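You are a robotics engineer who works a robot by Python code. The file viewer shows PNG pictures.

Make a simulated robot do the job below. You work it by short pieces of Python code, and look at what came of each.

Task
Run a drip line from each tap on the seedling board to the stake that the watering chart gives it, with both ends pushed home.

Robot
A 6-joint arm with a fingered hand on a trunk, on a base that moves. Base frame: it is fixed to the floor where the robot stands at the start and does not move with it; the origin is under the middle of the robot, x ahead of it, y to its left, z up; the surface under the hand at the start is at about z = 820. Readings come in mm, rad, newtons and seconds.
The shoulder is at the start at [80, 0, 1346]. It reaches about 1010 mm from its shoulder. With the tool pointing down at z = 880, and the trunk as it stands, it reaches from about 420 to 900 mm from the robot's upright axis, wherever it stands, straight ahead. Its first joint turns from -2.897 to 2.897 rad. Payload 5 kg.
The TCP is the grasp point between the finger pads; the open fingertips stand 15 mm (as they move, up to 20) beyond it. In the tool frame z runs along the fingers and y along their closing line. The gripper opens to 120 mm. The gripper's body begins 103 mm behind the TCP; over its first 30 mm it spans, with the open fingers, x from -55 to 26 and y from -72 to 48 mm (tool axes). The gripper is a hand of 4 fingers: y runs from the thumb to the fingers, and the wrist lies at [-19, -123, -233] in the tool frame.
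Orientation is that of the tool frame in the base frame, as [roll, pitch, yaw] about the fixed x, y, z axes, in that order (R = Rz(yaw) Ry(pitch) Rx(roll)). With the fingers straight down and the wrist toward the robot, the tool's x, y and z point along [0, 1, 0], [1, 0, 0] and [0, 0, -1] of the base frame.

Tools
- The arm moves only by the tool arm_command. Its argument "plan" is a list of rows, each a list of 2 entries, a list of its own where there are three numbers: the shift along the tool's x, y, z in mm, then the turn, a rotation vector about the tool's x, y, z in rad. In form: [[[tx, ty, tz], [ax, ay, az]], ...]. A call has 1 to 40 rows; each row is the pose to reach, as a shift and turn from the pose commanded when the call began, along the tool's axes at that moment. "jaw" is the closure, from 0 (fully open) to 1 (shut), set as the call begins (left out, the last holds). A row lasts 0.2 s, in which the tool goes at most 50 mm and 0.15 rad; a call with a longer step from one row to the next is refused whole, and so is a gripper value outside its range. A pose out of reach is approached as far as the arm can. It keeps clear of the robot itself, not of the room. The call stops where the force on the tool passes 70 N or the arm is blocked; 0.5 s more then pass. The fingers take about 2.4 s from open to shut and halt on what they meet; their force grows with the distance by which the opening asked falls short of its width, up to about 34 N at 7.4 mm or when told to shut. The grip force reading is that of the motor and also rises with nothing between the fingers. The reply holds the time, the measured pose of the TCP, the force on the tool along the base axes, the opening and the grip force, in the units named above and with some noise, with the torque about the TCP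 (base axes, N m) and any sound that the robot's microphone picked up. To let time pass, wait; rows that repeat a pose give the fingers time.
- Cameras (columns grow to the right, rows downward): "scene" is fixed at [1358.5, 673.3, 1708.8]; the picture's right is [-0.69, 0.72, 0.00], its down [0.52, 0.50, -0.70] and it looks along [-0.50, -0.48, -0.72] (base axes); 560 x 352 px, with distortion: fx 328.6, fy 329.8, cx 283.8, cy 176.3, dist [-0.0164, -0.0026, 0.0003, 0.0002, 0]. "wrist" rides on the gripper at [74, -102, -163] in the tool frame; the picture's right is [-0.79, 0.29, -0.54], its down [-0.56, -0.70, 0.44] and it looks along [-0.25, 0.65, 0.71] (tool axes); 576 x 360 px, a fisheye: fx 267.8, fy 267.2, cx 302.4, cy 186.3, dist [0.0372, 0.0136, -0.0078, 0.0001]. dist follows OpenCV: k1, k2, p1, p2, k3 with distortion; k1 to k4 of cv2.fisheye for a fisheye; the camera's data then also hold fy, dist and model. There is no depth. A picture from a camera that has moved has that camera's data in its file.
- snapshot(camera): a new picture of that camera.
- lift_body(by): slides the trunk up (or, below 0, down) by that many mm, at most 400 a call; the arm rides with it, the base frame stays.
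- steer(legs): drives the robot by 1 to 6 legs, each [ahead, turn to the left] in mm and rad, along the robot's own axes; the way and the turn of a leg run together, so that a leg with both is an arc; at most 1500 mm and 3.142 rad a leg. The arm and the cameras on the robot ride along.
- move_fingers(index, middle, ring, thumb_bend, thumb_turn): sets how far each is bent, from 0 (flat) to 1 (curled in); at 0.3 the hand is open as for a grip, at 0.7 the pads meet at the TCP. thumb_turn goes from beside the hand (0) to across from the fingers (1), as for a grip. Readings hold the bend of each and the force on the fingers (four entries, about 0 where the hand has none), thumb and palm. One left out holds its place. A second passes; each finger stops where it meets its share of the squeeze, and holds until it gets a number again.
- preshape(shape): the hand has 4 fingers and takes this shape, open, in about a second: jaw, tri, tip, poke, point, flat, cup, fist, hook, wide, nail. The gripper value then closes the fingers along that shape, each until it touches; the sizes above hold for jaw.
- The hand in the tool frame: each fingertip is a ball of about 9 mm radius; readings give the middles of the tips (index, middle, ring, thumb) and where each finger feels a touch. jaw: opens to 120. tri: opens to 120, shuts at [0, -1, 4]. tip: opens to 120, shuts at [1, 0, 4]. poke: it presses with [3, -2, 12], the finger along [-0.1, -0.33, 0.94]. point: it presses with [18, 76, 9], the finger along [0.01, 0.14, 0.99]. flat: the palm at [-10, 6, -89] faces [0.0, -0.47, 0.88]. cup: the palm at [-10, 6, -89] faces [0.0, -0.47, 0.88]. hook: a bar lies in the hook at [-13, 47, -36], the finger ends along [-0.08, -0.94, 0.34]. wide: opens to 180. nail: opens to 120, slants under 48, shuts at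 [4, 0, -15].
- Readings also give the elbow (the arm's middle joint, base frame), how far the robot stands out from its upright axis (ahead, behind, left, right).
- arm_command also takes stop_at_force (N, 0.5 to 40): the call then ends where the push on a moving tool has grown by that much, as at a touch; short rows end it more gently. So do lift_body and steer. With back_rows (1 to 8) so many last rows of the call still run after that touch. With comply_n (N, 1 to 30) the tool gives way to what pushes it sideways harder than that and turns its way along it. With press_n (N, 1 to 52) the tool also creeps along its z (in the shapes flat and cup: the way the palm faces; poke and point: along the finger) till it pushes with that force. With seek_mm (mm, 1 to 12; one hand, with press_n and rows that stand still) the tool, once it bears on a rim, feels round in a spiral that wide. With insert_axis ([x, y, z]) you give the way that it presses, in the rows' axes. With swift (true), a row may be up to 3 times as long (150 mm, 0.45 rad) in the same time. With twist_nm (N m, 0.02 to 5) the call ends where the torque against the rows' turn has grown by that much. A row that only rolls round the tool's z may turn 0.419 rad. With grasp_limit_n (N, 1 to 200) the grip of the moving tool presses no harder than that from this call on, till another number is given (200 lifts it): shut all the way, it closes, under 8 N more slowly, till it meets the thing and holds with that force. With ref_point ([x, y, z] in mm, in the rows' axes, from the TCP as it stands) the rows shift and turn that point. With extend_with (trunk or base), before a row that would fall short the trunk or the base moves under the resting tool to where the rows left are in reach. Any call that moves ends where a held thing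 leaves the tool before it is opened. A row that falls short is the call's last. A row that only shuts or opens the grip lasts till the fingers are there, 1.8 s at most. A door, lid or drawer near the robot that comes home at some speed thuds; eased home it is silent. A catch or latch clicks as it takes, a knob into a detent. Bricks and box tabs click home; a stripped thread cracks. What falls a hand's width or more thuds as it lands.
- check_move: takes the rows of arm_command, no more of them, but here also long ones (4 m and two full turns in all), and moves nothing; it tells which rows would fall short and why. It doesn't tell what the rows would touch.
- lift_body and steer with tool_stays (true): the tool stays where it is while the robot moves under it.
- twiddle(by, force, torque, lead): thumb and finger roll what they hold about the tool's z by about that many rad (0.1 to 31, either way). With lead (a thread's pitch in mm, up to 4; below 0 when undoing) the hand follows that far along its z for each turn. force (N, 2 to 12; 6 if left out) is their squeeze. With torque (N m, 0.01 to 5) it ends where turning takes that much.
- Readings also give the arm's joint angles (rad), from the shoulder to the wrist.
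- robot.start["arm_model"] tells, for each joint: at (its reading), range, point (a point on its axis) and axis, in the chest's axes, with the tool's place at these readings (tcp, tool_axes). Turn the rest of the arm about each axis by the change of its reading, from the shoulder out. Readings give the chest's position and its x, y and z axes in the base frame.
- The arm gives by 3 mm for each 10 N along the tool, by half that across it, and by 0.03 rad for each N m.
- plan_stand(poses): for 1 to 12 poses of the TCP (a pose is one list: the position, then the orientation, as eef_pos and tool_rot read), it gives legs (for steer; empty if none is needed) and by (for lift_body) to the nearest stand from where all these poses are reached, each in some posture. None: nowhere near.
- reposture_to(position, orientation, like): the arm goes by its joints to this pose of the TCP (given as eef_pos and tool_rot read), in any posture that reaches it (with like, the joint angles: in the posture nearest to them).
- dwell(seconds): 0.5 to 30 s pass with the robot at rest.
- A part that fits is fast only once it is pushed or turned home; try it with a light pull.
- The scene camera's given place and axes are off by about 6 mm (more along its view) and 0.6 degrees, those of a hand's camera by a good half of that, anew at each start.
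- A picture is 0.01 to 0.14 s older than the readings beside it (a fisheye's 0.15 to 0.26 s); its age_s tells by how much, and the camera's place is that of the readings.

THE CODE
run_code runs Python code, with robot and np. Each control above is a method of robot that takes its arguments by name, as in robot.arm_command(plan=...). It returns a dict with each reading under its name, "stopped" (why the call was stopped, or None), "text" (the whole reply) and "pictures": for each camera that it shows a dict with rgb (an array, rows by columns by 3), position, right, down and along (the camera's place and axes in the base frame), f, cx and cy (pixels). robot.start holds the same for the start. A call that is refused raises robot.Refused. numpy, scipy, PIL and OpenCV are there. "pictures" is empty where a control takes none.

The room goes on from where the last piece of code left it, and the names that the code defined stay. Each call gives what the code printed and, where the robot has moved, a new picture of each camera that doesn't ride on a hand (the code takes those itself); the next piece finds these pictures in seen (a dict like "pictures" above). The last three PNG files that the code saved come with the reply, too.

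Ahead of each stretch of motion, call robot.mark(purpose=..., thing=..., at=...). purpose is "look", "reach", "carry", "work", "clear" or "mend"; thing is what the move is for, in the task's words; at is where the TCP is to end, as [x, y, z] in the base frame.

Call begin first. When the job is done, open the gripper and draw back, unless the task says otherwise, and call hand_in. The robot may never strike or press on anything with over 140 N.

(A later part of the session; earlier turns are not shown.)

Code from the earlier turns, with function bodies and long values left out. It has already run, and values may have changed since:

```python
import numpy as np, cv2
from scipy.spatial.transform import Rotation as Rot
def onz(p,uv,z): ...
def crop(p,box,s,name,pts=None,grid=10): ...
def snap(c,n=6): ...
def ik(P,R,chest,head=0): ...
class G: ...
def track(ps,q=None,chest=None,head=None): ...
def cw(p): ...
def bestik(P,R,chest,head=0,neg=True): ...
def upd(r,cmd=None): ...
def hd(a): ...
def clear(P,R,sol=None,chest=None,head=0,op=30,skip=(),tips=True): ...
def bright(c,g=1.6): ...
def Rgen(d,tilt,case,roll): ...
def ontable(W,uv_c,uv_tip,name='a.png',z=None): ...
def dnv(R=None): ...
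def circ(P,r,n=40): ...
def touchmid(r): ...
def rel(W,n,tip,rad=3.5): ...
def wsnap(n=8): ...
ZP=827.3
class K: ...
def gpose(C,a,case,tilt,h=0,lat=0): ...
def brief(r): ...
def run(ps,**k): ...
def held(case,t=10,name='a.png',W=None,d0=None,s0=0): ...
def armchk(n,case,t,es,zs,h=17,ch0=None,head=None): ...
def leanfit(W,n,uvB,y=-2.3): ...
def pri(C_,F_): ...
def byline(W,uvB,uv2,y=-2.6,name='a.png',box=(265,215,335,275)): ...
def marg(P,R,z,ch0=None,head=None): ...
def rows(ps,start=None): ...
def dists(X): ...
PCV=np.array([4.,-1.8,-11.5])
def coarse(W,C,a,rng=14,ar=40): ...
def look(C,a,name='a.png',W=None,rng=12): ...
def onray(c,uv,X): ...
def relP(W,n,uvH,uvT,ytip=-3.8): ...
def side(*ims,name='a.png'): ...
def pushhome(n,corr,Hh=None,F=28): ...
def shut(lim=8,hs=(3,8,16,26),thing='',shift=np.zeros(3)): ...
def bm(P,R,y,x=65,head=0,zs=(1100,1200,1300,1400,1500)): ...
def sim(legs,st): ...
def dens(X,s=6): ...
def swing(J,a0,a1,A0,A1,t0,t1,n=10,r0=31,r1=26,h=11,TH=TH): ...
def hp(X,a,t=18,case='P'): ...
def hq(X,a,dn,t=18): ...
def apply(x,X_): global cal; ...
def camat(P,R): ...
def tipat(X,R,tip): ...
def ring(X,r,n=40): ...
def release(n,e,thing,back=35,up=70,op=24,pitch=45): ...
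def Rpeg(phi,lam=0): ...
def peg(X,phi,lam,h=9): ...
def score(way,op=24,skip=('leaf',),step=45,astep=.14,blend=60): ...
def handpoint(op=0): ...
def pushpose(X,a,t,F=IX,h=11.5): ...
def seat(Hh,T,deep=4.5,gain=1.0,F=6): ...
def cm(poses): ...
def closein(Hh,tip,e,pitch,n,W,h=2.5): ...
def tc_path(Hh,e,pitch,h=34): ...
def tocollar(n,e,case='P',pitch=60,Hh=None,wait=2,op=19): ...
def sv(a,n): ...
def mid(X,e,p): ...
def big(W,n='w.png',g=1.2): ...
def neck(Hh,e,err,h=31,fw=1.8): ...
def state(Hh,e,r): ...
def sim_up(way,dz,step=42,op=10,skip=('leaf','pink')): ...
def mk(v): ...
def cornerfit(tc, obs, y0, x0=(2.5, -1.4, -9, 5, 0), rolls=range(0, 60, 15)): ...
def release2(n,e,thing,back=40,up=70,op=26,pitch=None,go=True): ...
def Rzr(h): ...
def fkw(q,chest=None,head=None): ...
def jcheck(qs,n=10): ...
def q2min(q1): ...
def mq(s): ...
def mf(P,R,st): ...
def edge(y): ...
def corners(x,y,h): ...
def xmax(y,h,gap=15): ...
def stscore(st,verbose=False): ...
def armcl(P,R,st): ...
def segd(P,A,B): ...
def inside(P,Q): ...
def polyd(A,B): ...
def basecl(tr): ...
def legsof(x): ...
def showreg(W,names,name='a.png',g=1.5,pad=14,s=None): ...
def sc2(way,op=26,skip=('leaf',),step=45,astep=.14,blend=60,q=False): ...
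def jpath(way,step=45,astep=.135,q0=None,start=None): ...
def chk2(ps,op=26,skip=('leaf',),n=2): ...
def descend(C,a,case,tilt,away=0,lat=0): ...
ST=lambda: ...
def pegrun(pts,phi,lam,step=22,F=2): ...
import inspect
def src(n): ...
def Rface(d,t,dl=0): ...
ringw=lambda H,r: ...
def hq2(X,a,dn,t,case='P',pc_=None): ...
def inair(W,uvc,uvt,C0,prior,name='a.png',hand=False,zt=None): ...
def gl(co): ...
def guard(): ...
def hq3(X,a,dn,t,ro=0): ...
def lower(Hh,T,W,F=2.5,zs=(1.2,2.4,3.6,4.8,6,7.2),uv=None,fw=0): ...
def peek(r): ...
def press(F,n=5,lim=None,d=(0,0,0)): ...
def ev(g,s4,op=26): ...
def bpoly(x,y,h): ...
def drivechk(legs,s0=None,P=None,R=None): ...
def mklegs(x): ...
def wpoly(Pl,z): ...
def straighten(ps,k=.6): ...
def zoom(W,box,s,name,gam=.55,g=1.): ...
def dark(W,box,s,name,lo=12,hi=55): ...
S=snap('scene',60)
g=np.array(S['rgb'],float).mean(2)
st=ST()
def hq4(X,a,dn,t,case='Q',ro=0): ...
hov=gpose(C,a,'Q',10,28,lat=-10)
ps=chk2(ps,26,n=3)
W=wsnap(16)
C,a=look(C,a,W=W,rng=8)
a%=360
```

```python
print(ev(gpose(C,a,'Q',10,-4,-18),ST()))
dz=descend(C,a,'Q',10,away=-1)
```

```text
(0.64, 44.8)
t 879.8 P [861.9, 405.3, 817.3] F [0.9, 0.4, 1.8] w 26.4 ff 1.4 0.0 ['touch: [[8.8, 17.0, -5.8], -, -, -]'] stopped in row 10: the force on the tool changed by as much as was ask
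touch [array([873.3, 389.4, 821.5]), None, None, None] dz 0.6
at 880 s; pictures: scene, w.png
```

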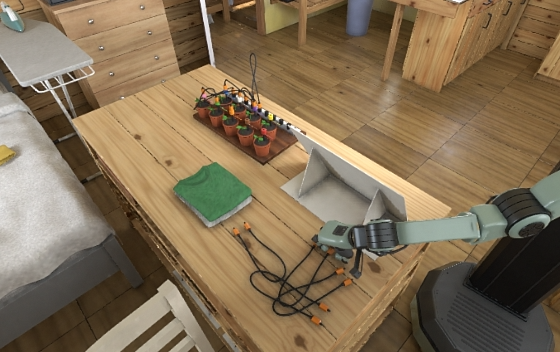

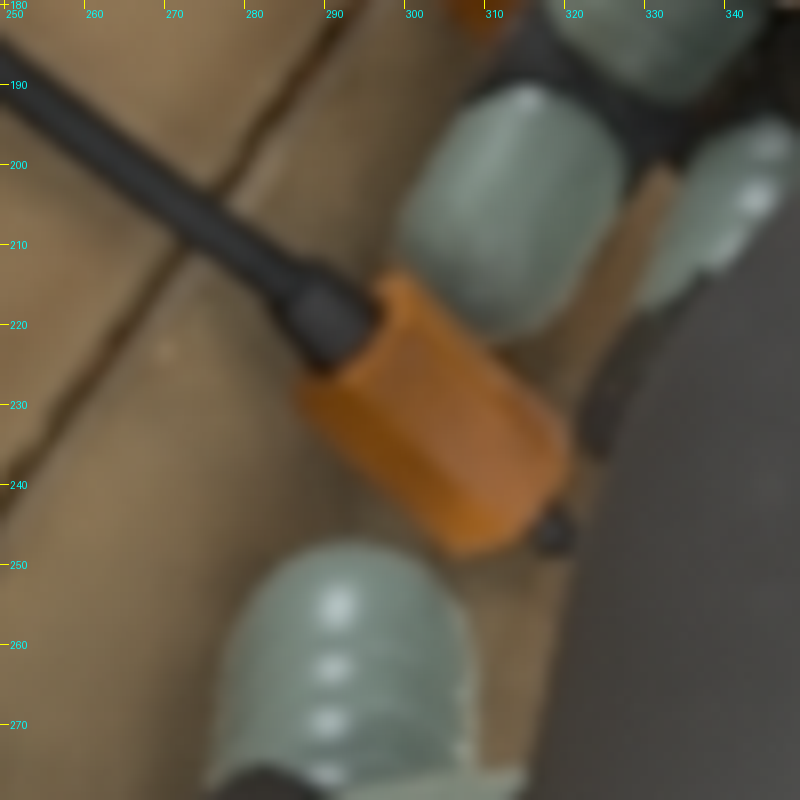

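```python
W=wsnap(10);C,a2=ontable(W,(303.8,231),(319,246),z=ZP+1);print(W['R'].T@(C-W['P']),a2%360)
```

```text
cost 0.061 [867.93 403.86 828.32] heading 179.8 slope 0.03
[  3.46   2.05 -14.1 ] 179.80268935390552
at 880 s; pictures: a.png
```

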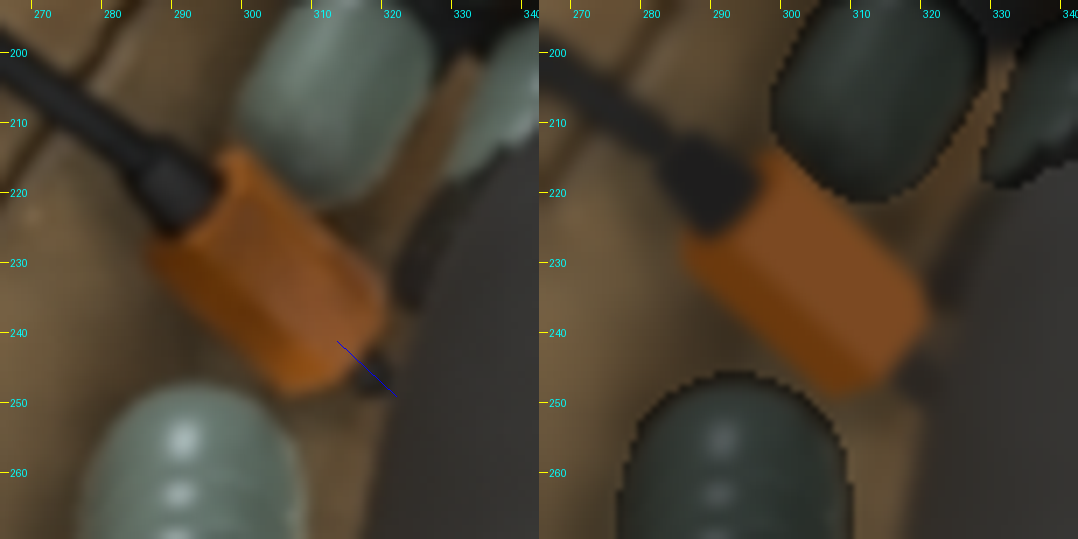

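```python
def shut2(lim=9,hs=(3,8,16,26),thing='',shift=np.zeros(3),F=2.5):
    P=G.cP+shift;R=G.cR
    r=run([(P,R)]*5,press_n=F,insert_axis=dnv(),jaw=1.0,grasp_limit_n=lim)
    P=G.cP.copy();R=G.cR;robot.mark(purpose='carry',thing=thing,at=(P+[0,0,hs[-1]]).round().tolist())
    return run([(P+[0,0,z],R) for z in hs])
r=shut2(10,(3,9,18,28),"drip line to the front of the table",shift=1.5*hd(a+90))
W=wsnap(8);K.W=W;crop(bright(W,1.4),(255,195,345,275),10,'w.png');print(r['fingertips'])
```

```text
t 881.3 P [861.3, 402.6, 816.0] F [0.6, -1.1, 2.0] w 9.2 ff 5.0 3.5 ['mean force: [-0.28, -0.86, 2.35]', 'touch: [[6.9, 6.1, -11.2], -, -, [3.3, -10.2, -11.7]]'] 
t 882.5 P [863.8, 403.8, 843.3] F [0.9, 1.1, -0.9] w 5.8 ff 4.5 4.5 ['touch: [[2.5, 4.1, -7.6], -, -, [1.8, -9.6, -10.9]]'] 
[[4.5, 10.9, -14.3], [-10.5, -3.5, -65.9], [-32.7, -5.8, -74.9], [2.5, -17.1, -16.1]]
at 883 s; pictures: scene, w.png
```

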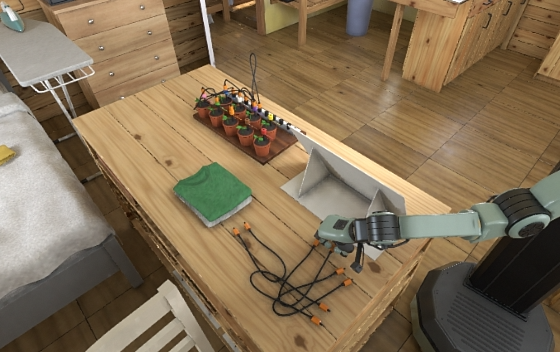

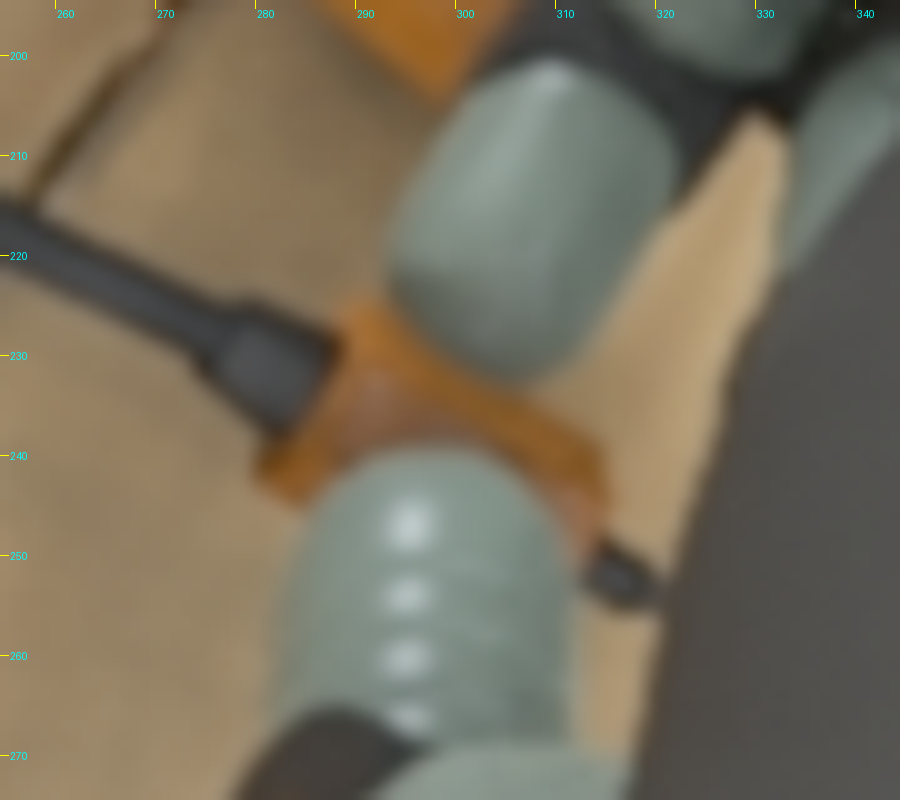

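```python
P=G.cP.copy();R=G.cR.copy();zt=816.0
robot.mark(purpose='mend',thing="grip on the drip line's plug",at=[862,403,816])
r=run([(np.r_[P[:2],z],R) for z in(834,828,824,822)],jaw=1.0,grasp_limit_n=3)
r=run([(G.cP,G.cR)]*6,press_n=7,insert_axis=dnv());print(r.get('touch'),r['fingertips'])
W=wsnap(8);K.W=W;crop(bright(W,1.4),(255,195,345,275),10,'w.png')
```

```text
t 883.8 P [862.2, 403.4, 821.4] F [0.3, 0.0, -0.3] w 6.5 ff 3.6 3.3 ['touch: [[2.3, 4.3, -8.8], -, -, [2.0, -8.6, -10.7]]'] 
t 885.3 P [862.3, 403.2, 816.6] F [-1.9, -0.7, 5.3] w 8.4 ff 5.9 6.4 ['mean force: [-1.12, -0.09, 3.85]', 'touch: [[4.1, 4.0, -10.5], -, -, [1.9, -9.6, -12.6]]'] 
[[4.1, 4.0, -10.5], None, None, [1.9, -9.6, -12.6]] [[5.2, 11.4, -14.9], [-10.7, -3.6, -64.6], [-32.9, -7.0, -73.2], [2.2, -17.2, -17.2]]
at 885 s; pictures: scene, w.png
```

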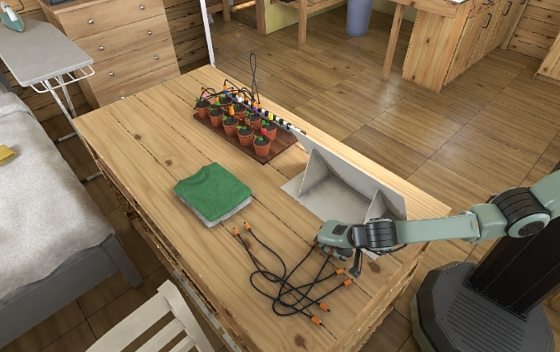

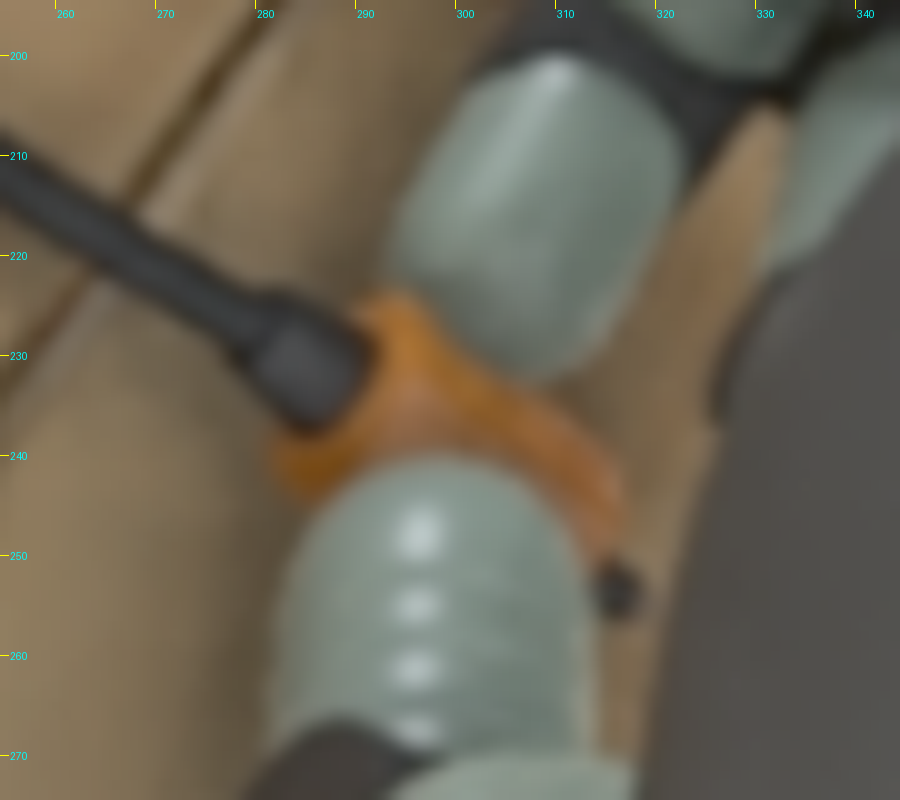

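```python
r=run([(G.cP,G.cR)]*4,press_n=10,insert_axis=dnv());print(r.get('touch'))
r=run([(G.cP,G.cR)]*3,press_n=8,insert_axis=dnv(),jaw=1.0,grasp_limit_n=9);print(r.get('touch'))
P=G.cP.copy();R=G.cR.copy();robot.mark(purpose='carry',thing="drip line to the front of the table",at=[450,540,816])
r=run([(P+[0,0,z],R) for z in(4,9,18,30)]);print(r.get('touch'),r['fingertips'])
W=wsnap(8);K.W=W;crop(bright(W,1.4),(255,195,345,275),10,'w.png')
```

```text
t 886.2 P [861.9, 403.1, 816.4] F [-2.6, -0.8, 9.8] w 9.0 ff 7.3 7.3 ['mean force: [-1.64, -0.17, 8.15]', 'touch: [[4.8, 5.1, -10.4], -, -, [2.4, -10.3, -13.3]]'] 
[[4.8, 5.1, -10.4], None, None, [2.4, -10.3, -13.3]]
t 887.0 P [861.9, 403.0, 816.5] F [-1.5, -0.7, 7.6] w 8.6 ff 11.0 11.3 ['mean force: [-1.71, -0.31, 8.34]', 'touch: [[2.5, 4.0, -10.6], -, -, [1.5, -10.6, -11.8]]'] 
[[2.5, 4.0, -10.6], None, None, [1.5, -10.6, -11.8]]
t 888.2 P [861.2, 404.1, 842.9] F [0.7, 0.3, -0.1] w 6.8 ff 4.4 4.2 ['touch: [[1.0, 3.9, -8.0], -, -, [2.5, -9.7, -11.1]]'] 
[[1.0, 3.9, -8.0], None, None, [2.5, -9.7, -11.1]] [[5.2, 11.4, -14.9], [-10.7, -4.8, -65.5], [-33.0, -6.1, -75.4], [3.4, -16.2, -16.3]]
at 888 s; pictures: scene, w.png
```

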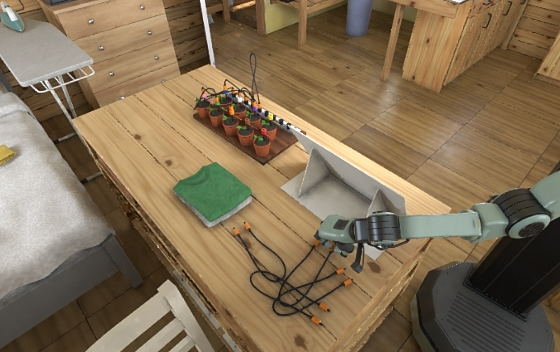

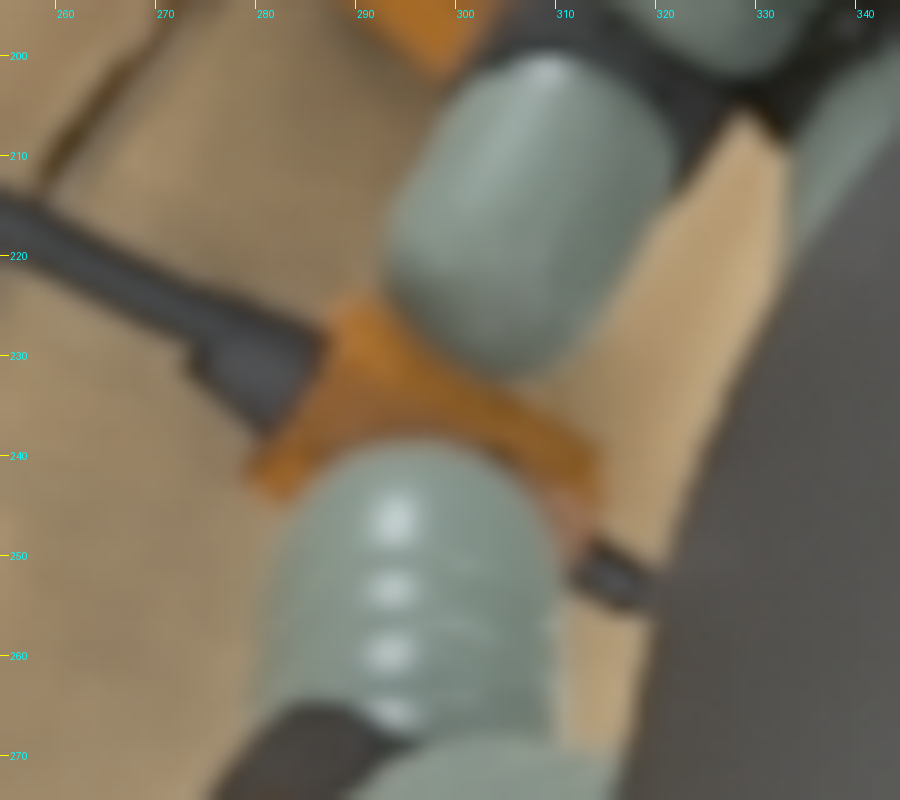

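```python
way=[hq4((890,405,895),190,-12,8),hq4((950,412,975),205,-28,8),hq4((1010,420,1050),225,-45,8)]
print([ev(w_,ST()) for w_ in way])
ps=jpath(way,step=22,astep=.1);assert chk2(ps,10)
r=run(ps);print(r.get('touch'))
W=wsnap(8);big(W,'w.png',1.2);S=snap('scene',12);crop(S,(225,170,385,340),7,'s.png')
```

```text
[(0.58, 74.6), (0.32, 153.2), (0.31, 206.5)]
rows 14 marg 0.00 maxdq 0.07 [(47.9, 'chart', 'arm', 0), (54.2, 'table', 'hand', 0)] ok
t 891.5 P [1003.5, 409.0, 1042.3] F [-0.6, 0.8, -1.0] w 6.7 ff 4.1 4.0 ['touch: [[0.8, 4.4, -8.0], -, -, [2.2, -9.8, -10.7]]'] 
[[0.8, 4.4, -8.0], None, None, [2.2, -9.8, -10.7]]
at 892 s; pictures: scene, w.png, s.png
```

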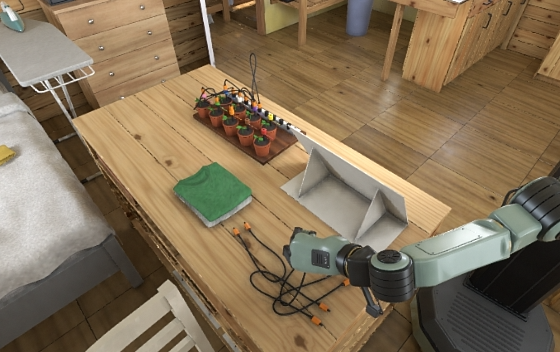

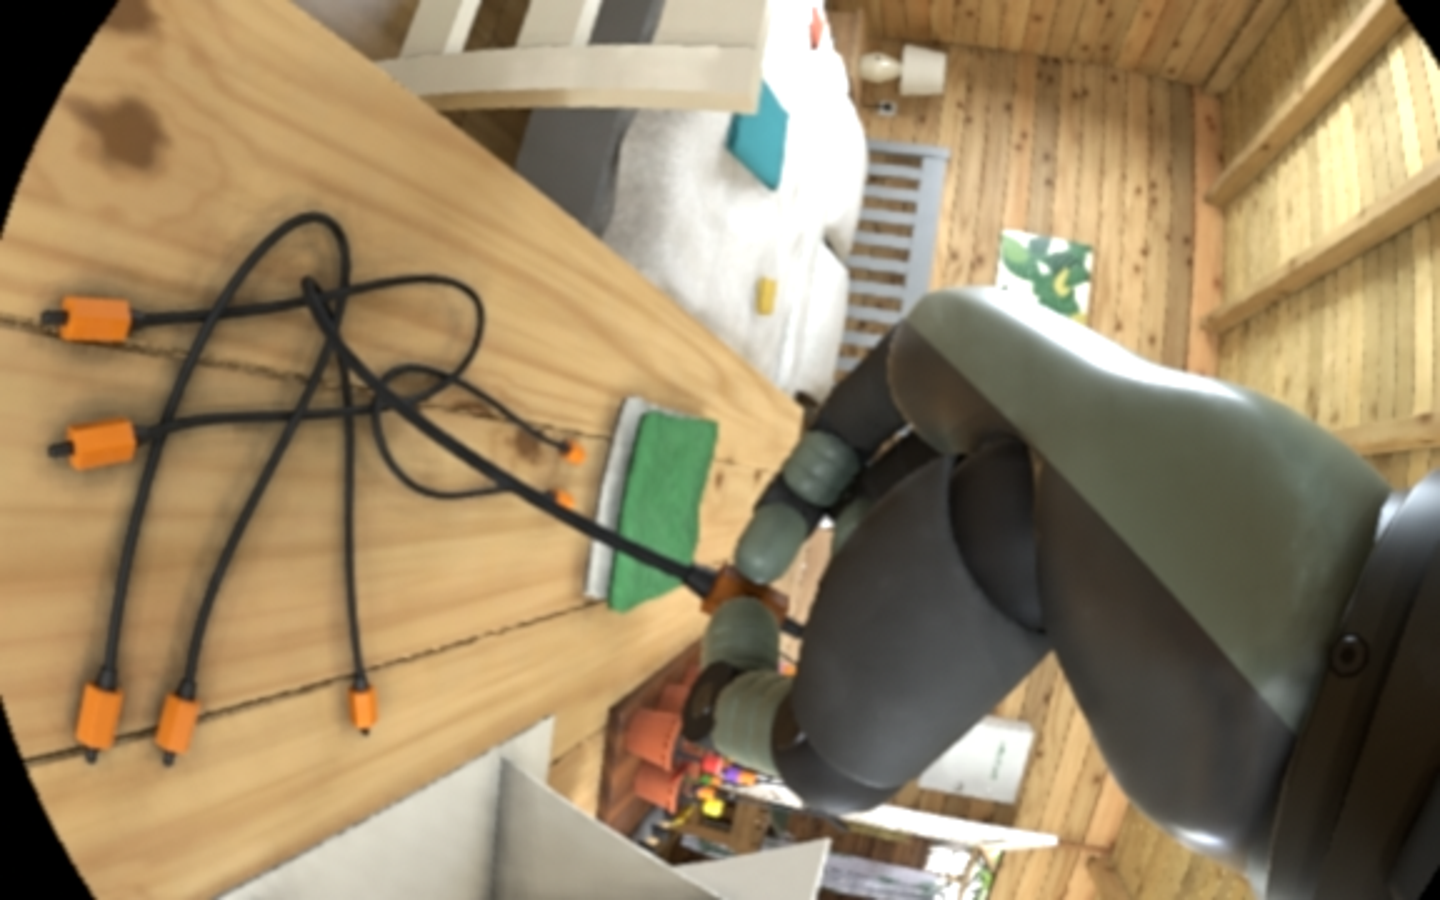

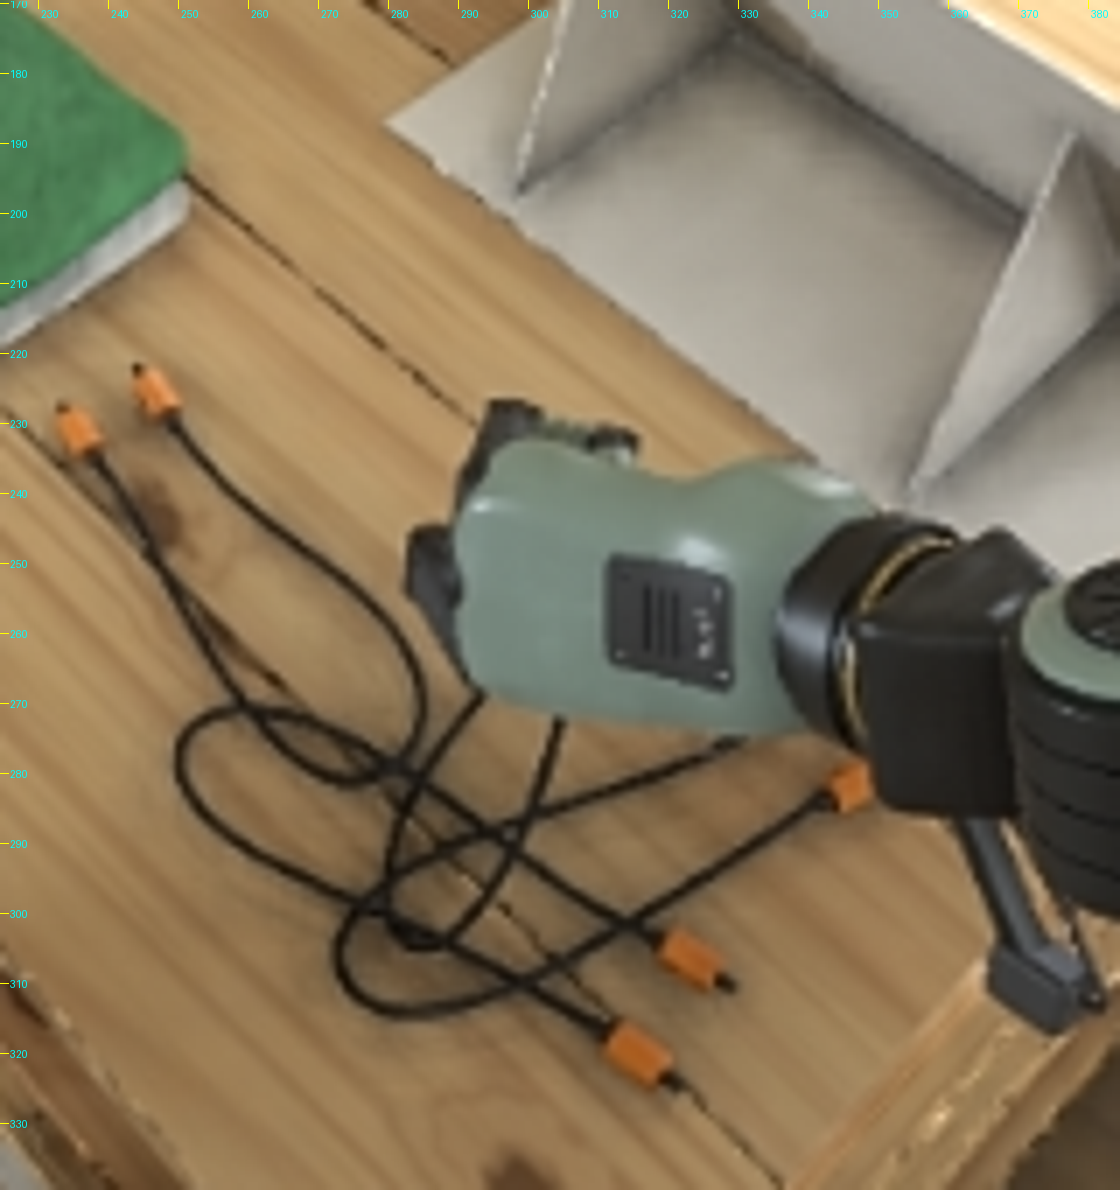

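```python
way=[hq4((1080,425,1100),245,-52,8),hq4((1135,435,1150),262,-58,8)]
print([ev(w_,ST()) for w_ in way])
ps=jpath(way,step=14,astep=.07);assert chk2(ps,10)
r=run(ps);print(r.get('touch'))
W=wsnap(8);big(W,'w.png',1.2);S=snap('scene',12);crop(S,(205,190,365,352),7,'s.png')
```

```text
[(0.42, 222.8), (0.53, 226.3)]
rows 96 marg 0.03 maxdq 0.08 [(99.0, 'table', 'hand', 0), (206.6, 'chart', 'arm', 0)] ok
t 899.7 P [1102.1, 390.8, 1102.0] F [-0.5, -0.7, -0.2] w 0.2 ff 0.0 0.1 ['heard: thud'] stopped in row 39: the held thing left the tool; the commanded pose is
None
at 900 s; pictures: scene, w.png, s.png
```

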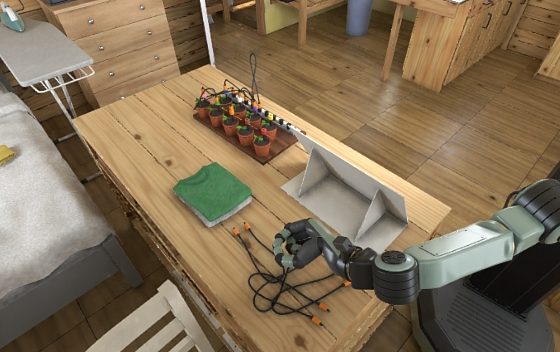

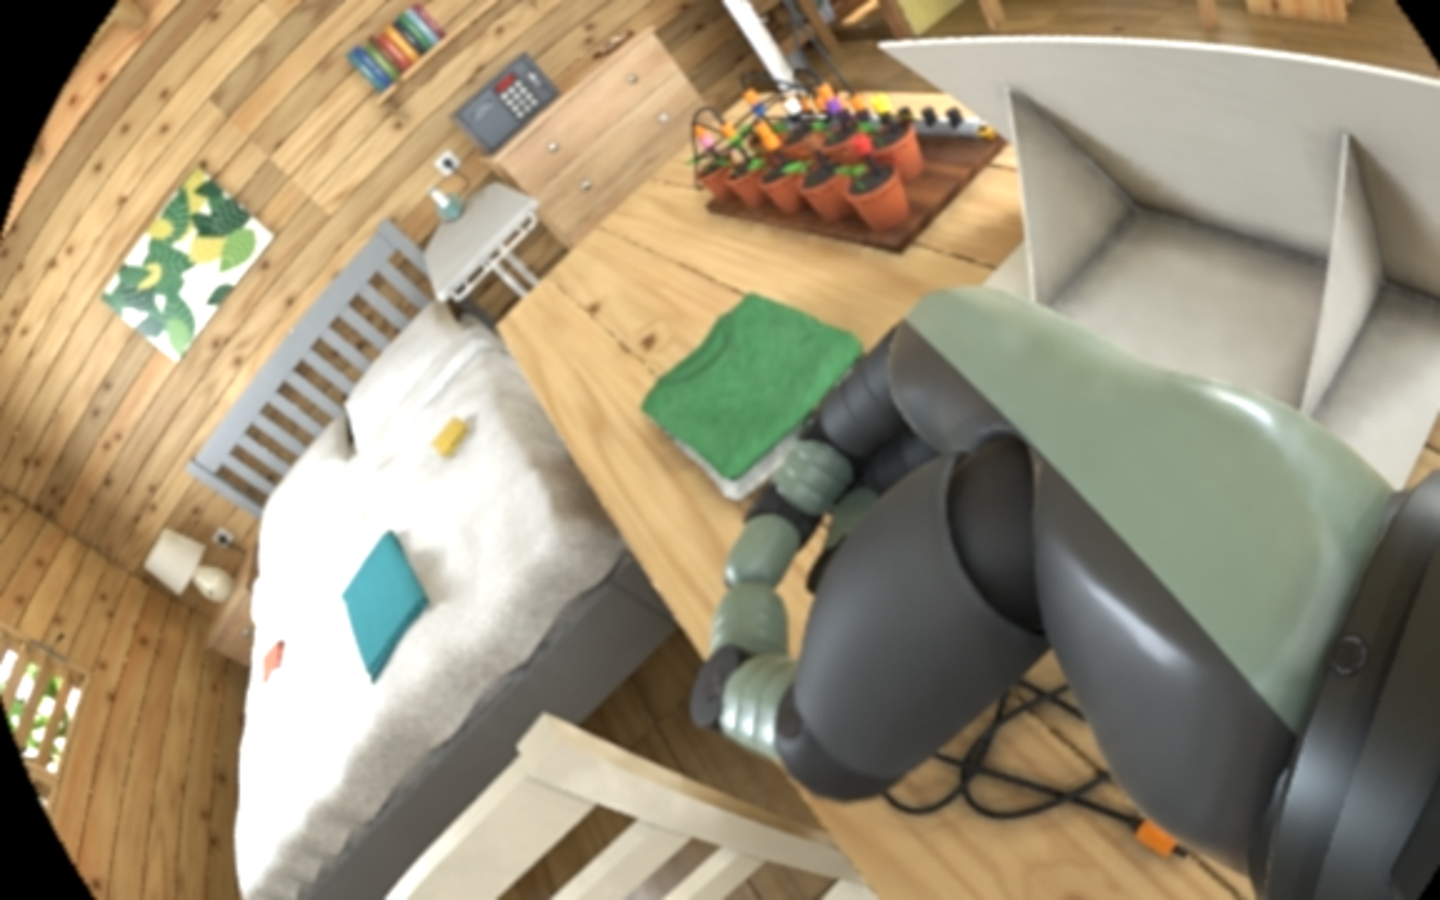

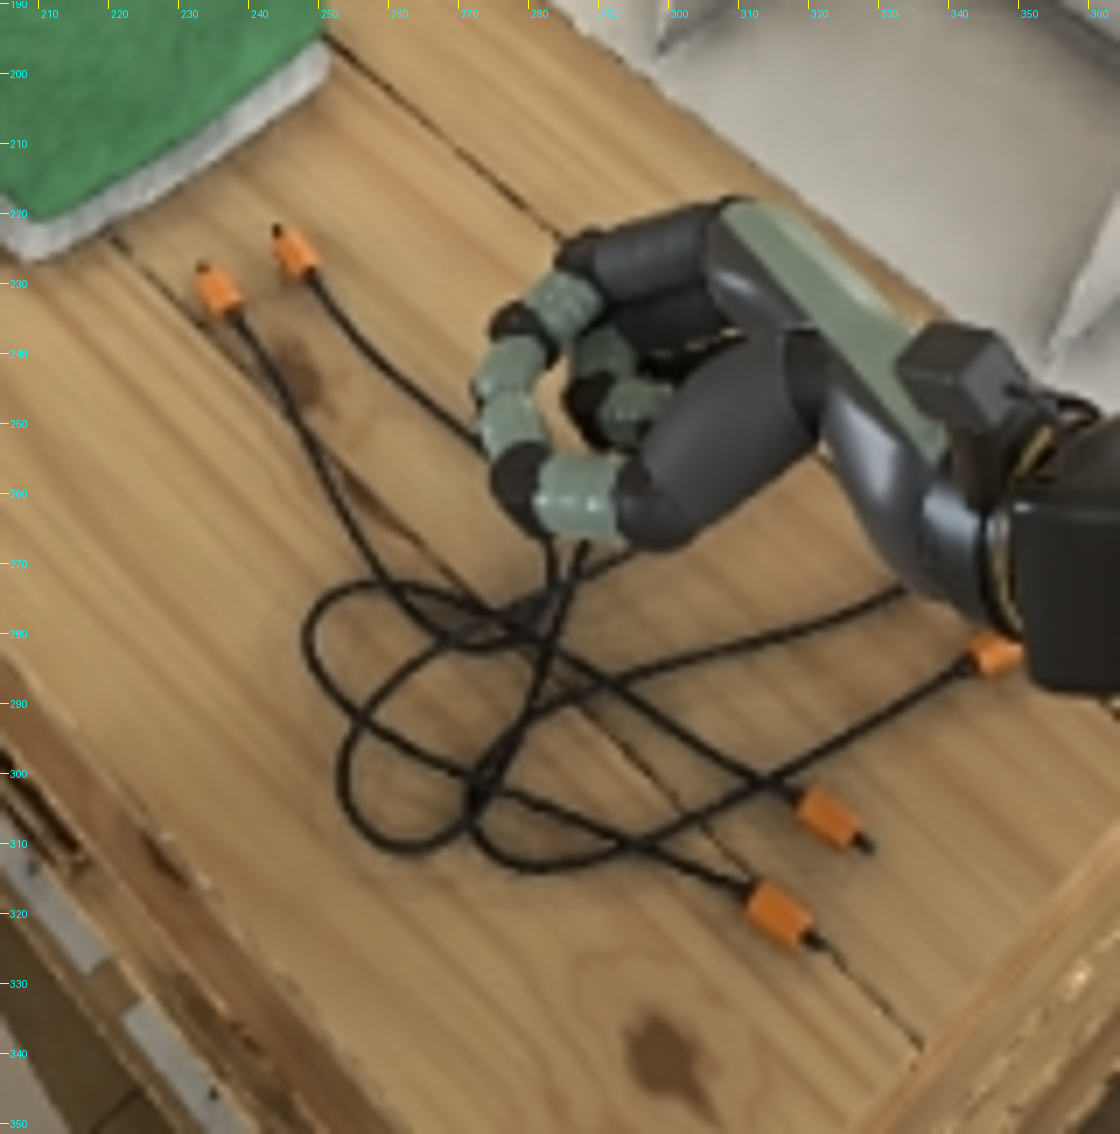

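```python
print(G.q)
_chk2=chk2
def chk2(ps,op=26,skip=('leaf',),n=2,maxrot=None):
    if ps is None: print('no ik');return None
    Rs=[G.cR]+[p[1] for p in ps];tot=sum(Rot.from_matrix(a.T@b).magnitude() for a,b in zip(Rs,Rs[1:]));net=Rot.from_matrix(Rs[0].T@Rs[-1]).magnitude()
    X=np.array([G.cP]+[p[0] for p in ps]);L=np.linalg.norm(np.diff(X,axis=0),axis=1).sum()
    o=track(ps)
    if any(s is None for s in o): print('ik fails on the way');return None
    print('turn %.2f net %.2f way %d q7 %.2f..%.2f'%(tot,net,L,min(s[0][6] for s in o),max(s[0][6] for s in o)))
    if tot>(maxrot or 1.6*net+.6): print('TOO MUCH TURNING');return None
    return _chk2(ps,op,skip,n)
for w_ in [hq4((950,412,975),205,-28,8),hq4((1010,420,1050),225,-45,8),hq4((1080,425,1100),245,-52,8),hq4((1135,435,1150),262,-58,8)]:
    print([(s[0].round(2).tolist(),round(s[1],2)) for s in [bestik(*w_,G.chest,G.head),bestik(*w_,G.chest,G.head,False)] if s])
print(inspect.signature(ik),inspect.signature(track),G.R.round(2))
```

```text
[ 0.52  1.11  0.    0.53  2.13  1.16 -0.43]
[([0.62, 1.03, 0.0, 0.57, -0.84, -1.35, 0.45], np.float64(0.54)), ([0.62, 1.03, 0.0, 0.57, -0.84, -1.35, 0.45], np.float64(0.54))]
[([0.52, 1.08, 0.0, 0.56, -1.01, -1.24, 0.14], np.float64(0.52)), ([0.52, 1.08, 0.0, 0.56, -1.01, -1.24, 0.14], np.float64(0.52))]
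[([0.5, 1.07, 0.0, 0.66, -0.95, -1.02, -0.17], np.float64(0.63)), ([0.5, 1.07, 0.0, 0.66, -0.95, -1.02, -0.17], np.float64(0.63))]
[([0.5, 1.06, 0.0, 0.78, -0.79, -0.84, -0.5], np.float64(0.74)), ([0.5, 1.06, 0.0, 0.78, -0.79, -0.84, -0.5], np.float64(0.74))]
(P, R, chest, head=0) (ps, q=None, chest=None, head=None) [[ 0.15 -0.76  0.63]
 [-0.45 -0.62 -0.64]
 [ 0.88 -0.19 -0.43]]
at 900 s; pictures: none, as the robot has not moved
```

```python
hov=gpose(np.array([945,440]),200,'Q',5,150);s=bestik(*hov,G.chest,G.head);print(s[0].round(2),ev(hov,ST()))
robot.mark(purpose='mend',thing="dropped drip line behind the chart",at=hov[0].round().tolist())
def repost(g,q):
    r=upd(robot.reposture_to(position=list(map(float,g[0])),orientation=Rot.from_matrix(g[1]).as_euler('xyz').tolist(),like=list(map(float,q))));G.cP,G.cR=g[0].copy(),g[1].copy();brief(r);print(G.q);return r
Q=np.linspace(np.array(G.q),s[0],12);D=[fkw(q) for q in Q];print(np.array([d[0] for d in D]).round().tolist(),min(clear(*d,op=26,tips=False)[0] for d in D))
```

```text
[ 0.72  0.76  0.    1.21 -0.4  -1.45  0.48] (0.56, 100.1)
[[1103.0, 391.0, 1100.0], [1135.0, 374.0, 1170.0], [1167.0, 385.0, 1227.0], [1196.0, 416.0, 1262.0], [1220.0, 457.0, 1268.0], [1234.0, 494.0, 1245.0], [1233.0, 518.0, 1198.0], [1214.0, 524.0, 1137.0], [1173.0, 513.0, 1074.0], [1112.0, 488.0, 1020.0], [1032.0, 459.0, 983.0], [941.0, 437.0, 966.0]] (129.5, 'chart', 'hand')
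at 900 s; pictures: none, as the robot has not moved
```

```python
try:
    r=repost(hov,s[0])
except robot.Refused as ex: print('refused',ex)
W=wsnap(30);K.W=W;big(W,'w.png',1.1);S=snap('scene',12);crop(S,(205,190,365,352),7,'s.png')
```

```text
t 907.0 P [940.8, 437.0, 964.9] F [-0.2, 0.1, -0.5] w 0.2 ff 0.0 0.1 [] 
[ 0.72  0.76  0.    1.2  -0.4  -1.44  0.49]
at 907 s; pictures: scene, w.png, s.png
```

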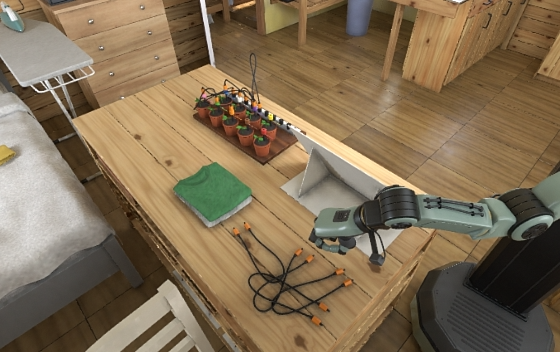

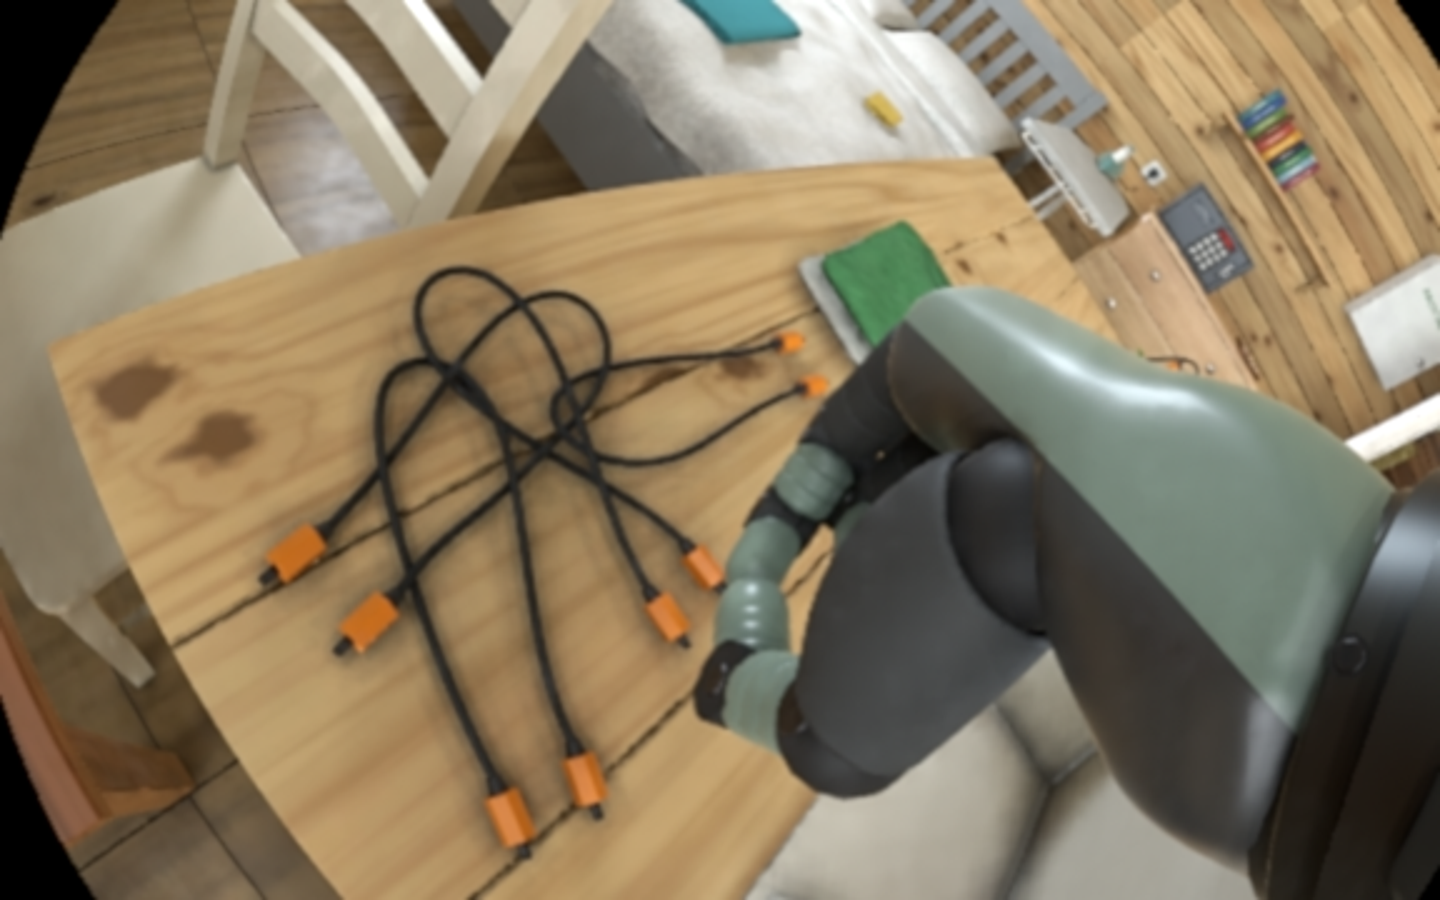

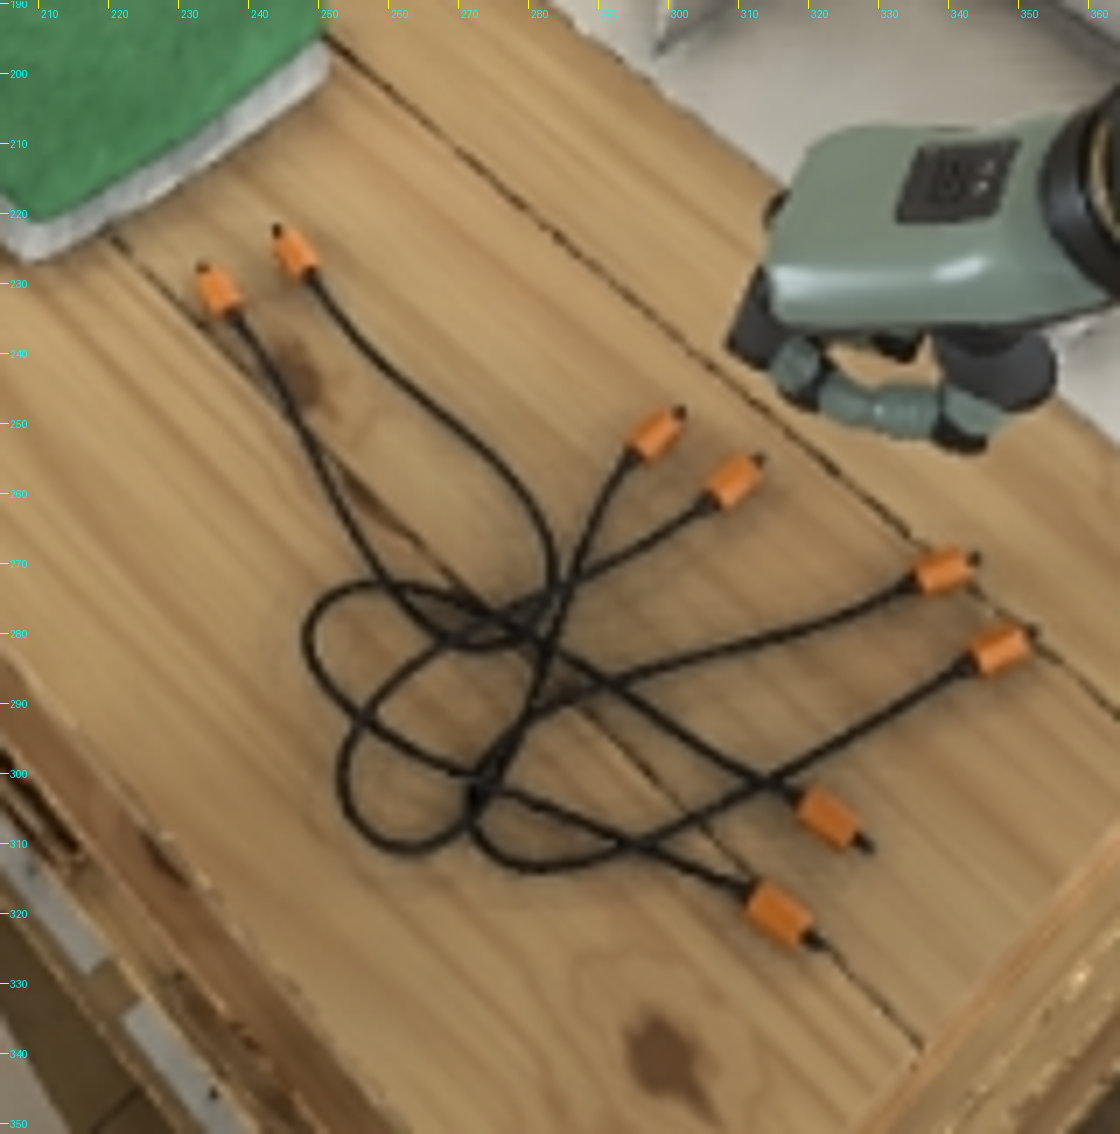

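```python
dark(W,(140,100,290,250),9,'a.png',15,55);zoom(W,(140,100,300,265),8,'w.png',.6)
c=cw(W)
for uv,ut in(((267,246),(274.5,258)),((282.5,227),(290,237)),((204.5,326),(210,341)),((234,312),(239,327)),((118.5,221),(104,232)),((147,249),(134,261))):
    C_=onz(c,uv,ZP);d_=onz(c,ut,ZP)-C_;print(C_.round(1),round(np.degrees(np.arctan2(d_[1],d_[0]))%360))
```

```text
[928.9 370.5 827.3] 171
[932.5 330.8 827.3] 178
[914.2 499.3 827.3] 156
[901.2 463.2 827.3] 154
[1056.9  501.6  827.3] 94
[1015.3  493.6  827.3] 96
at 907 s; pictures: a.png, w.png
```

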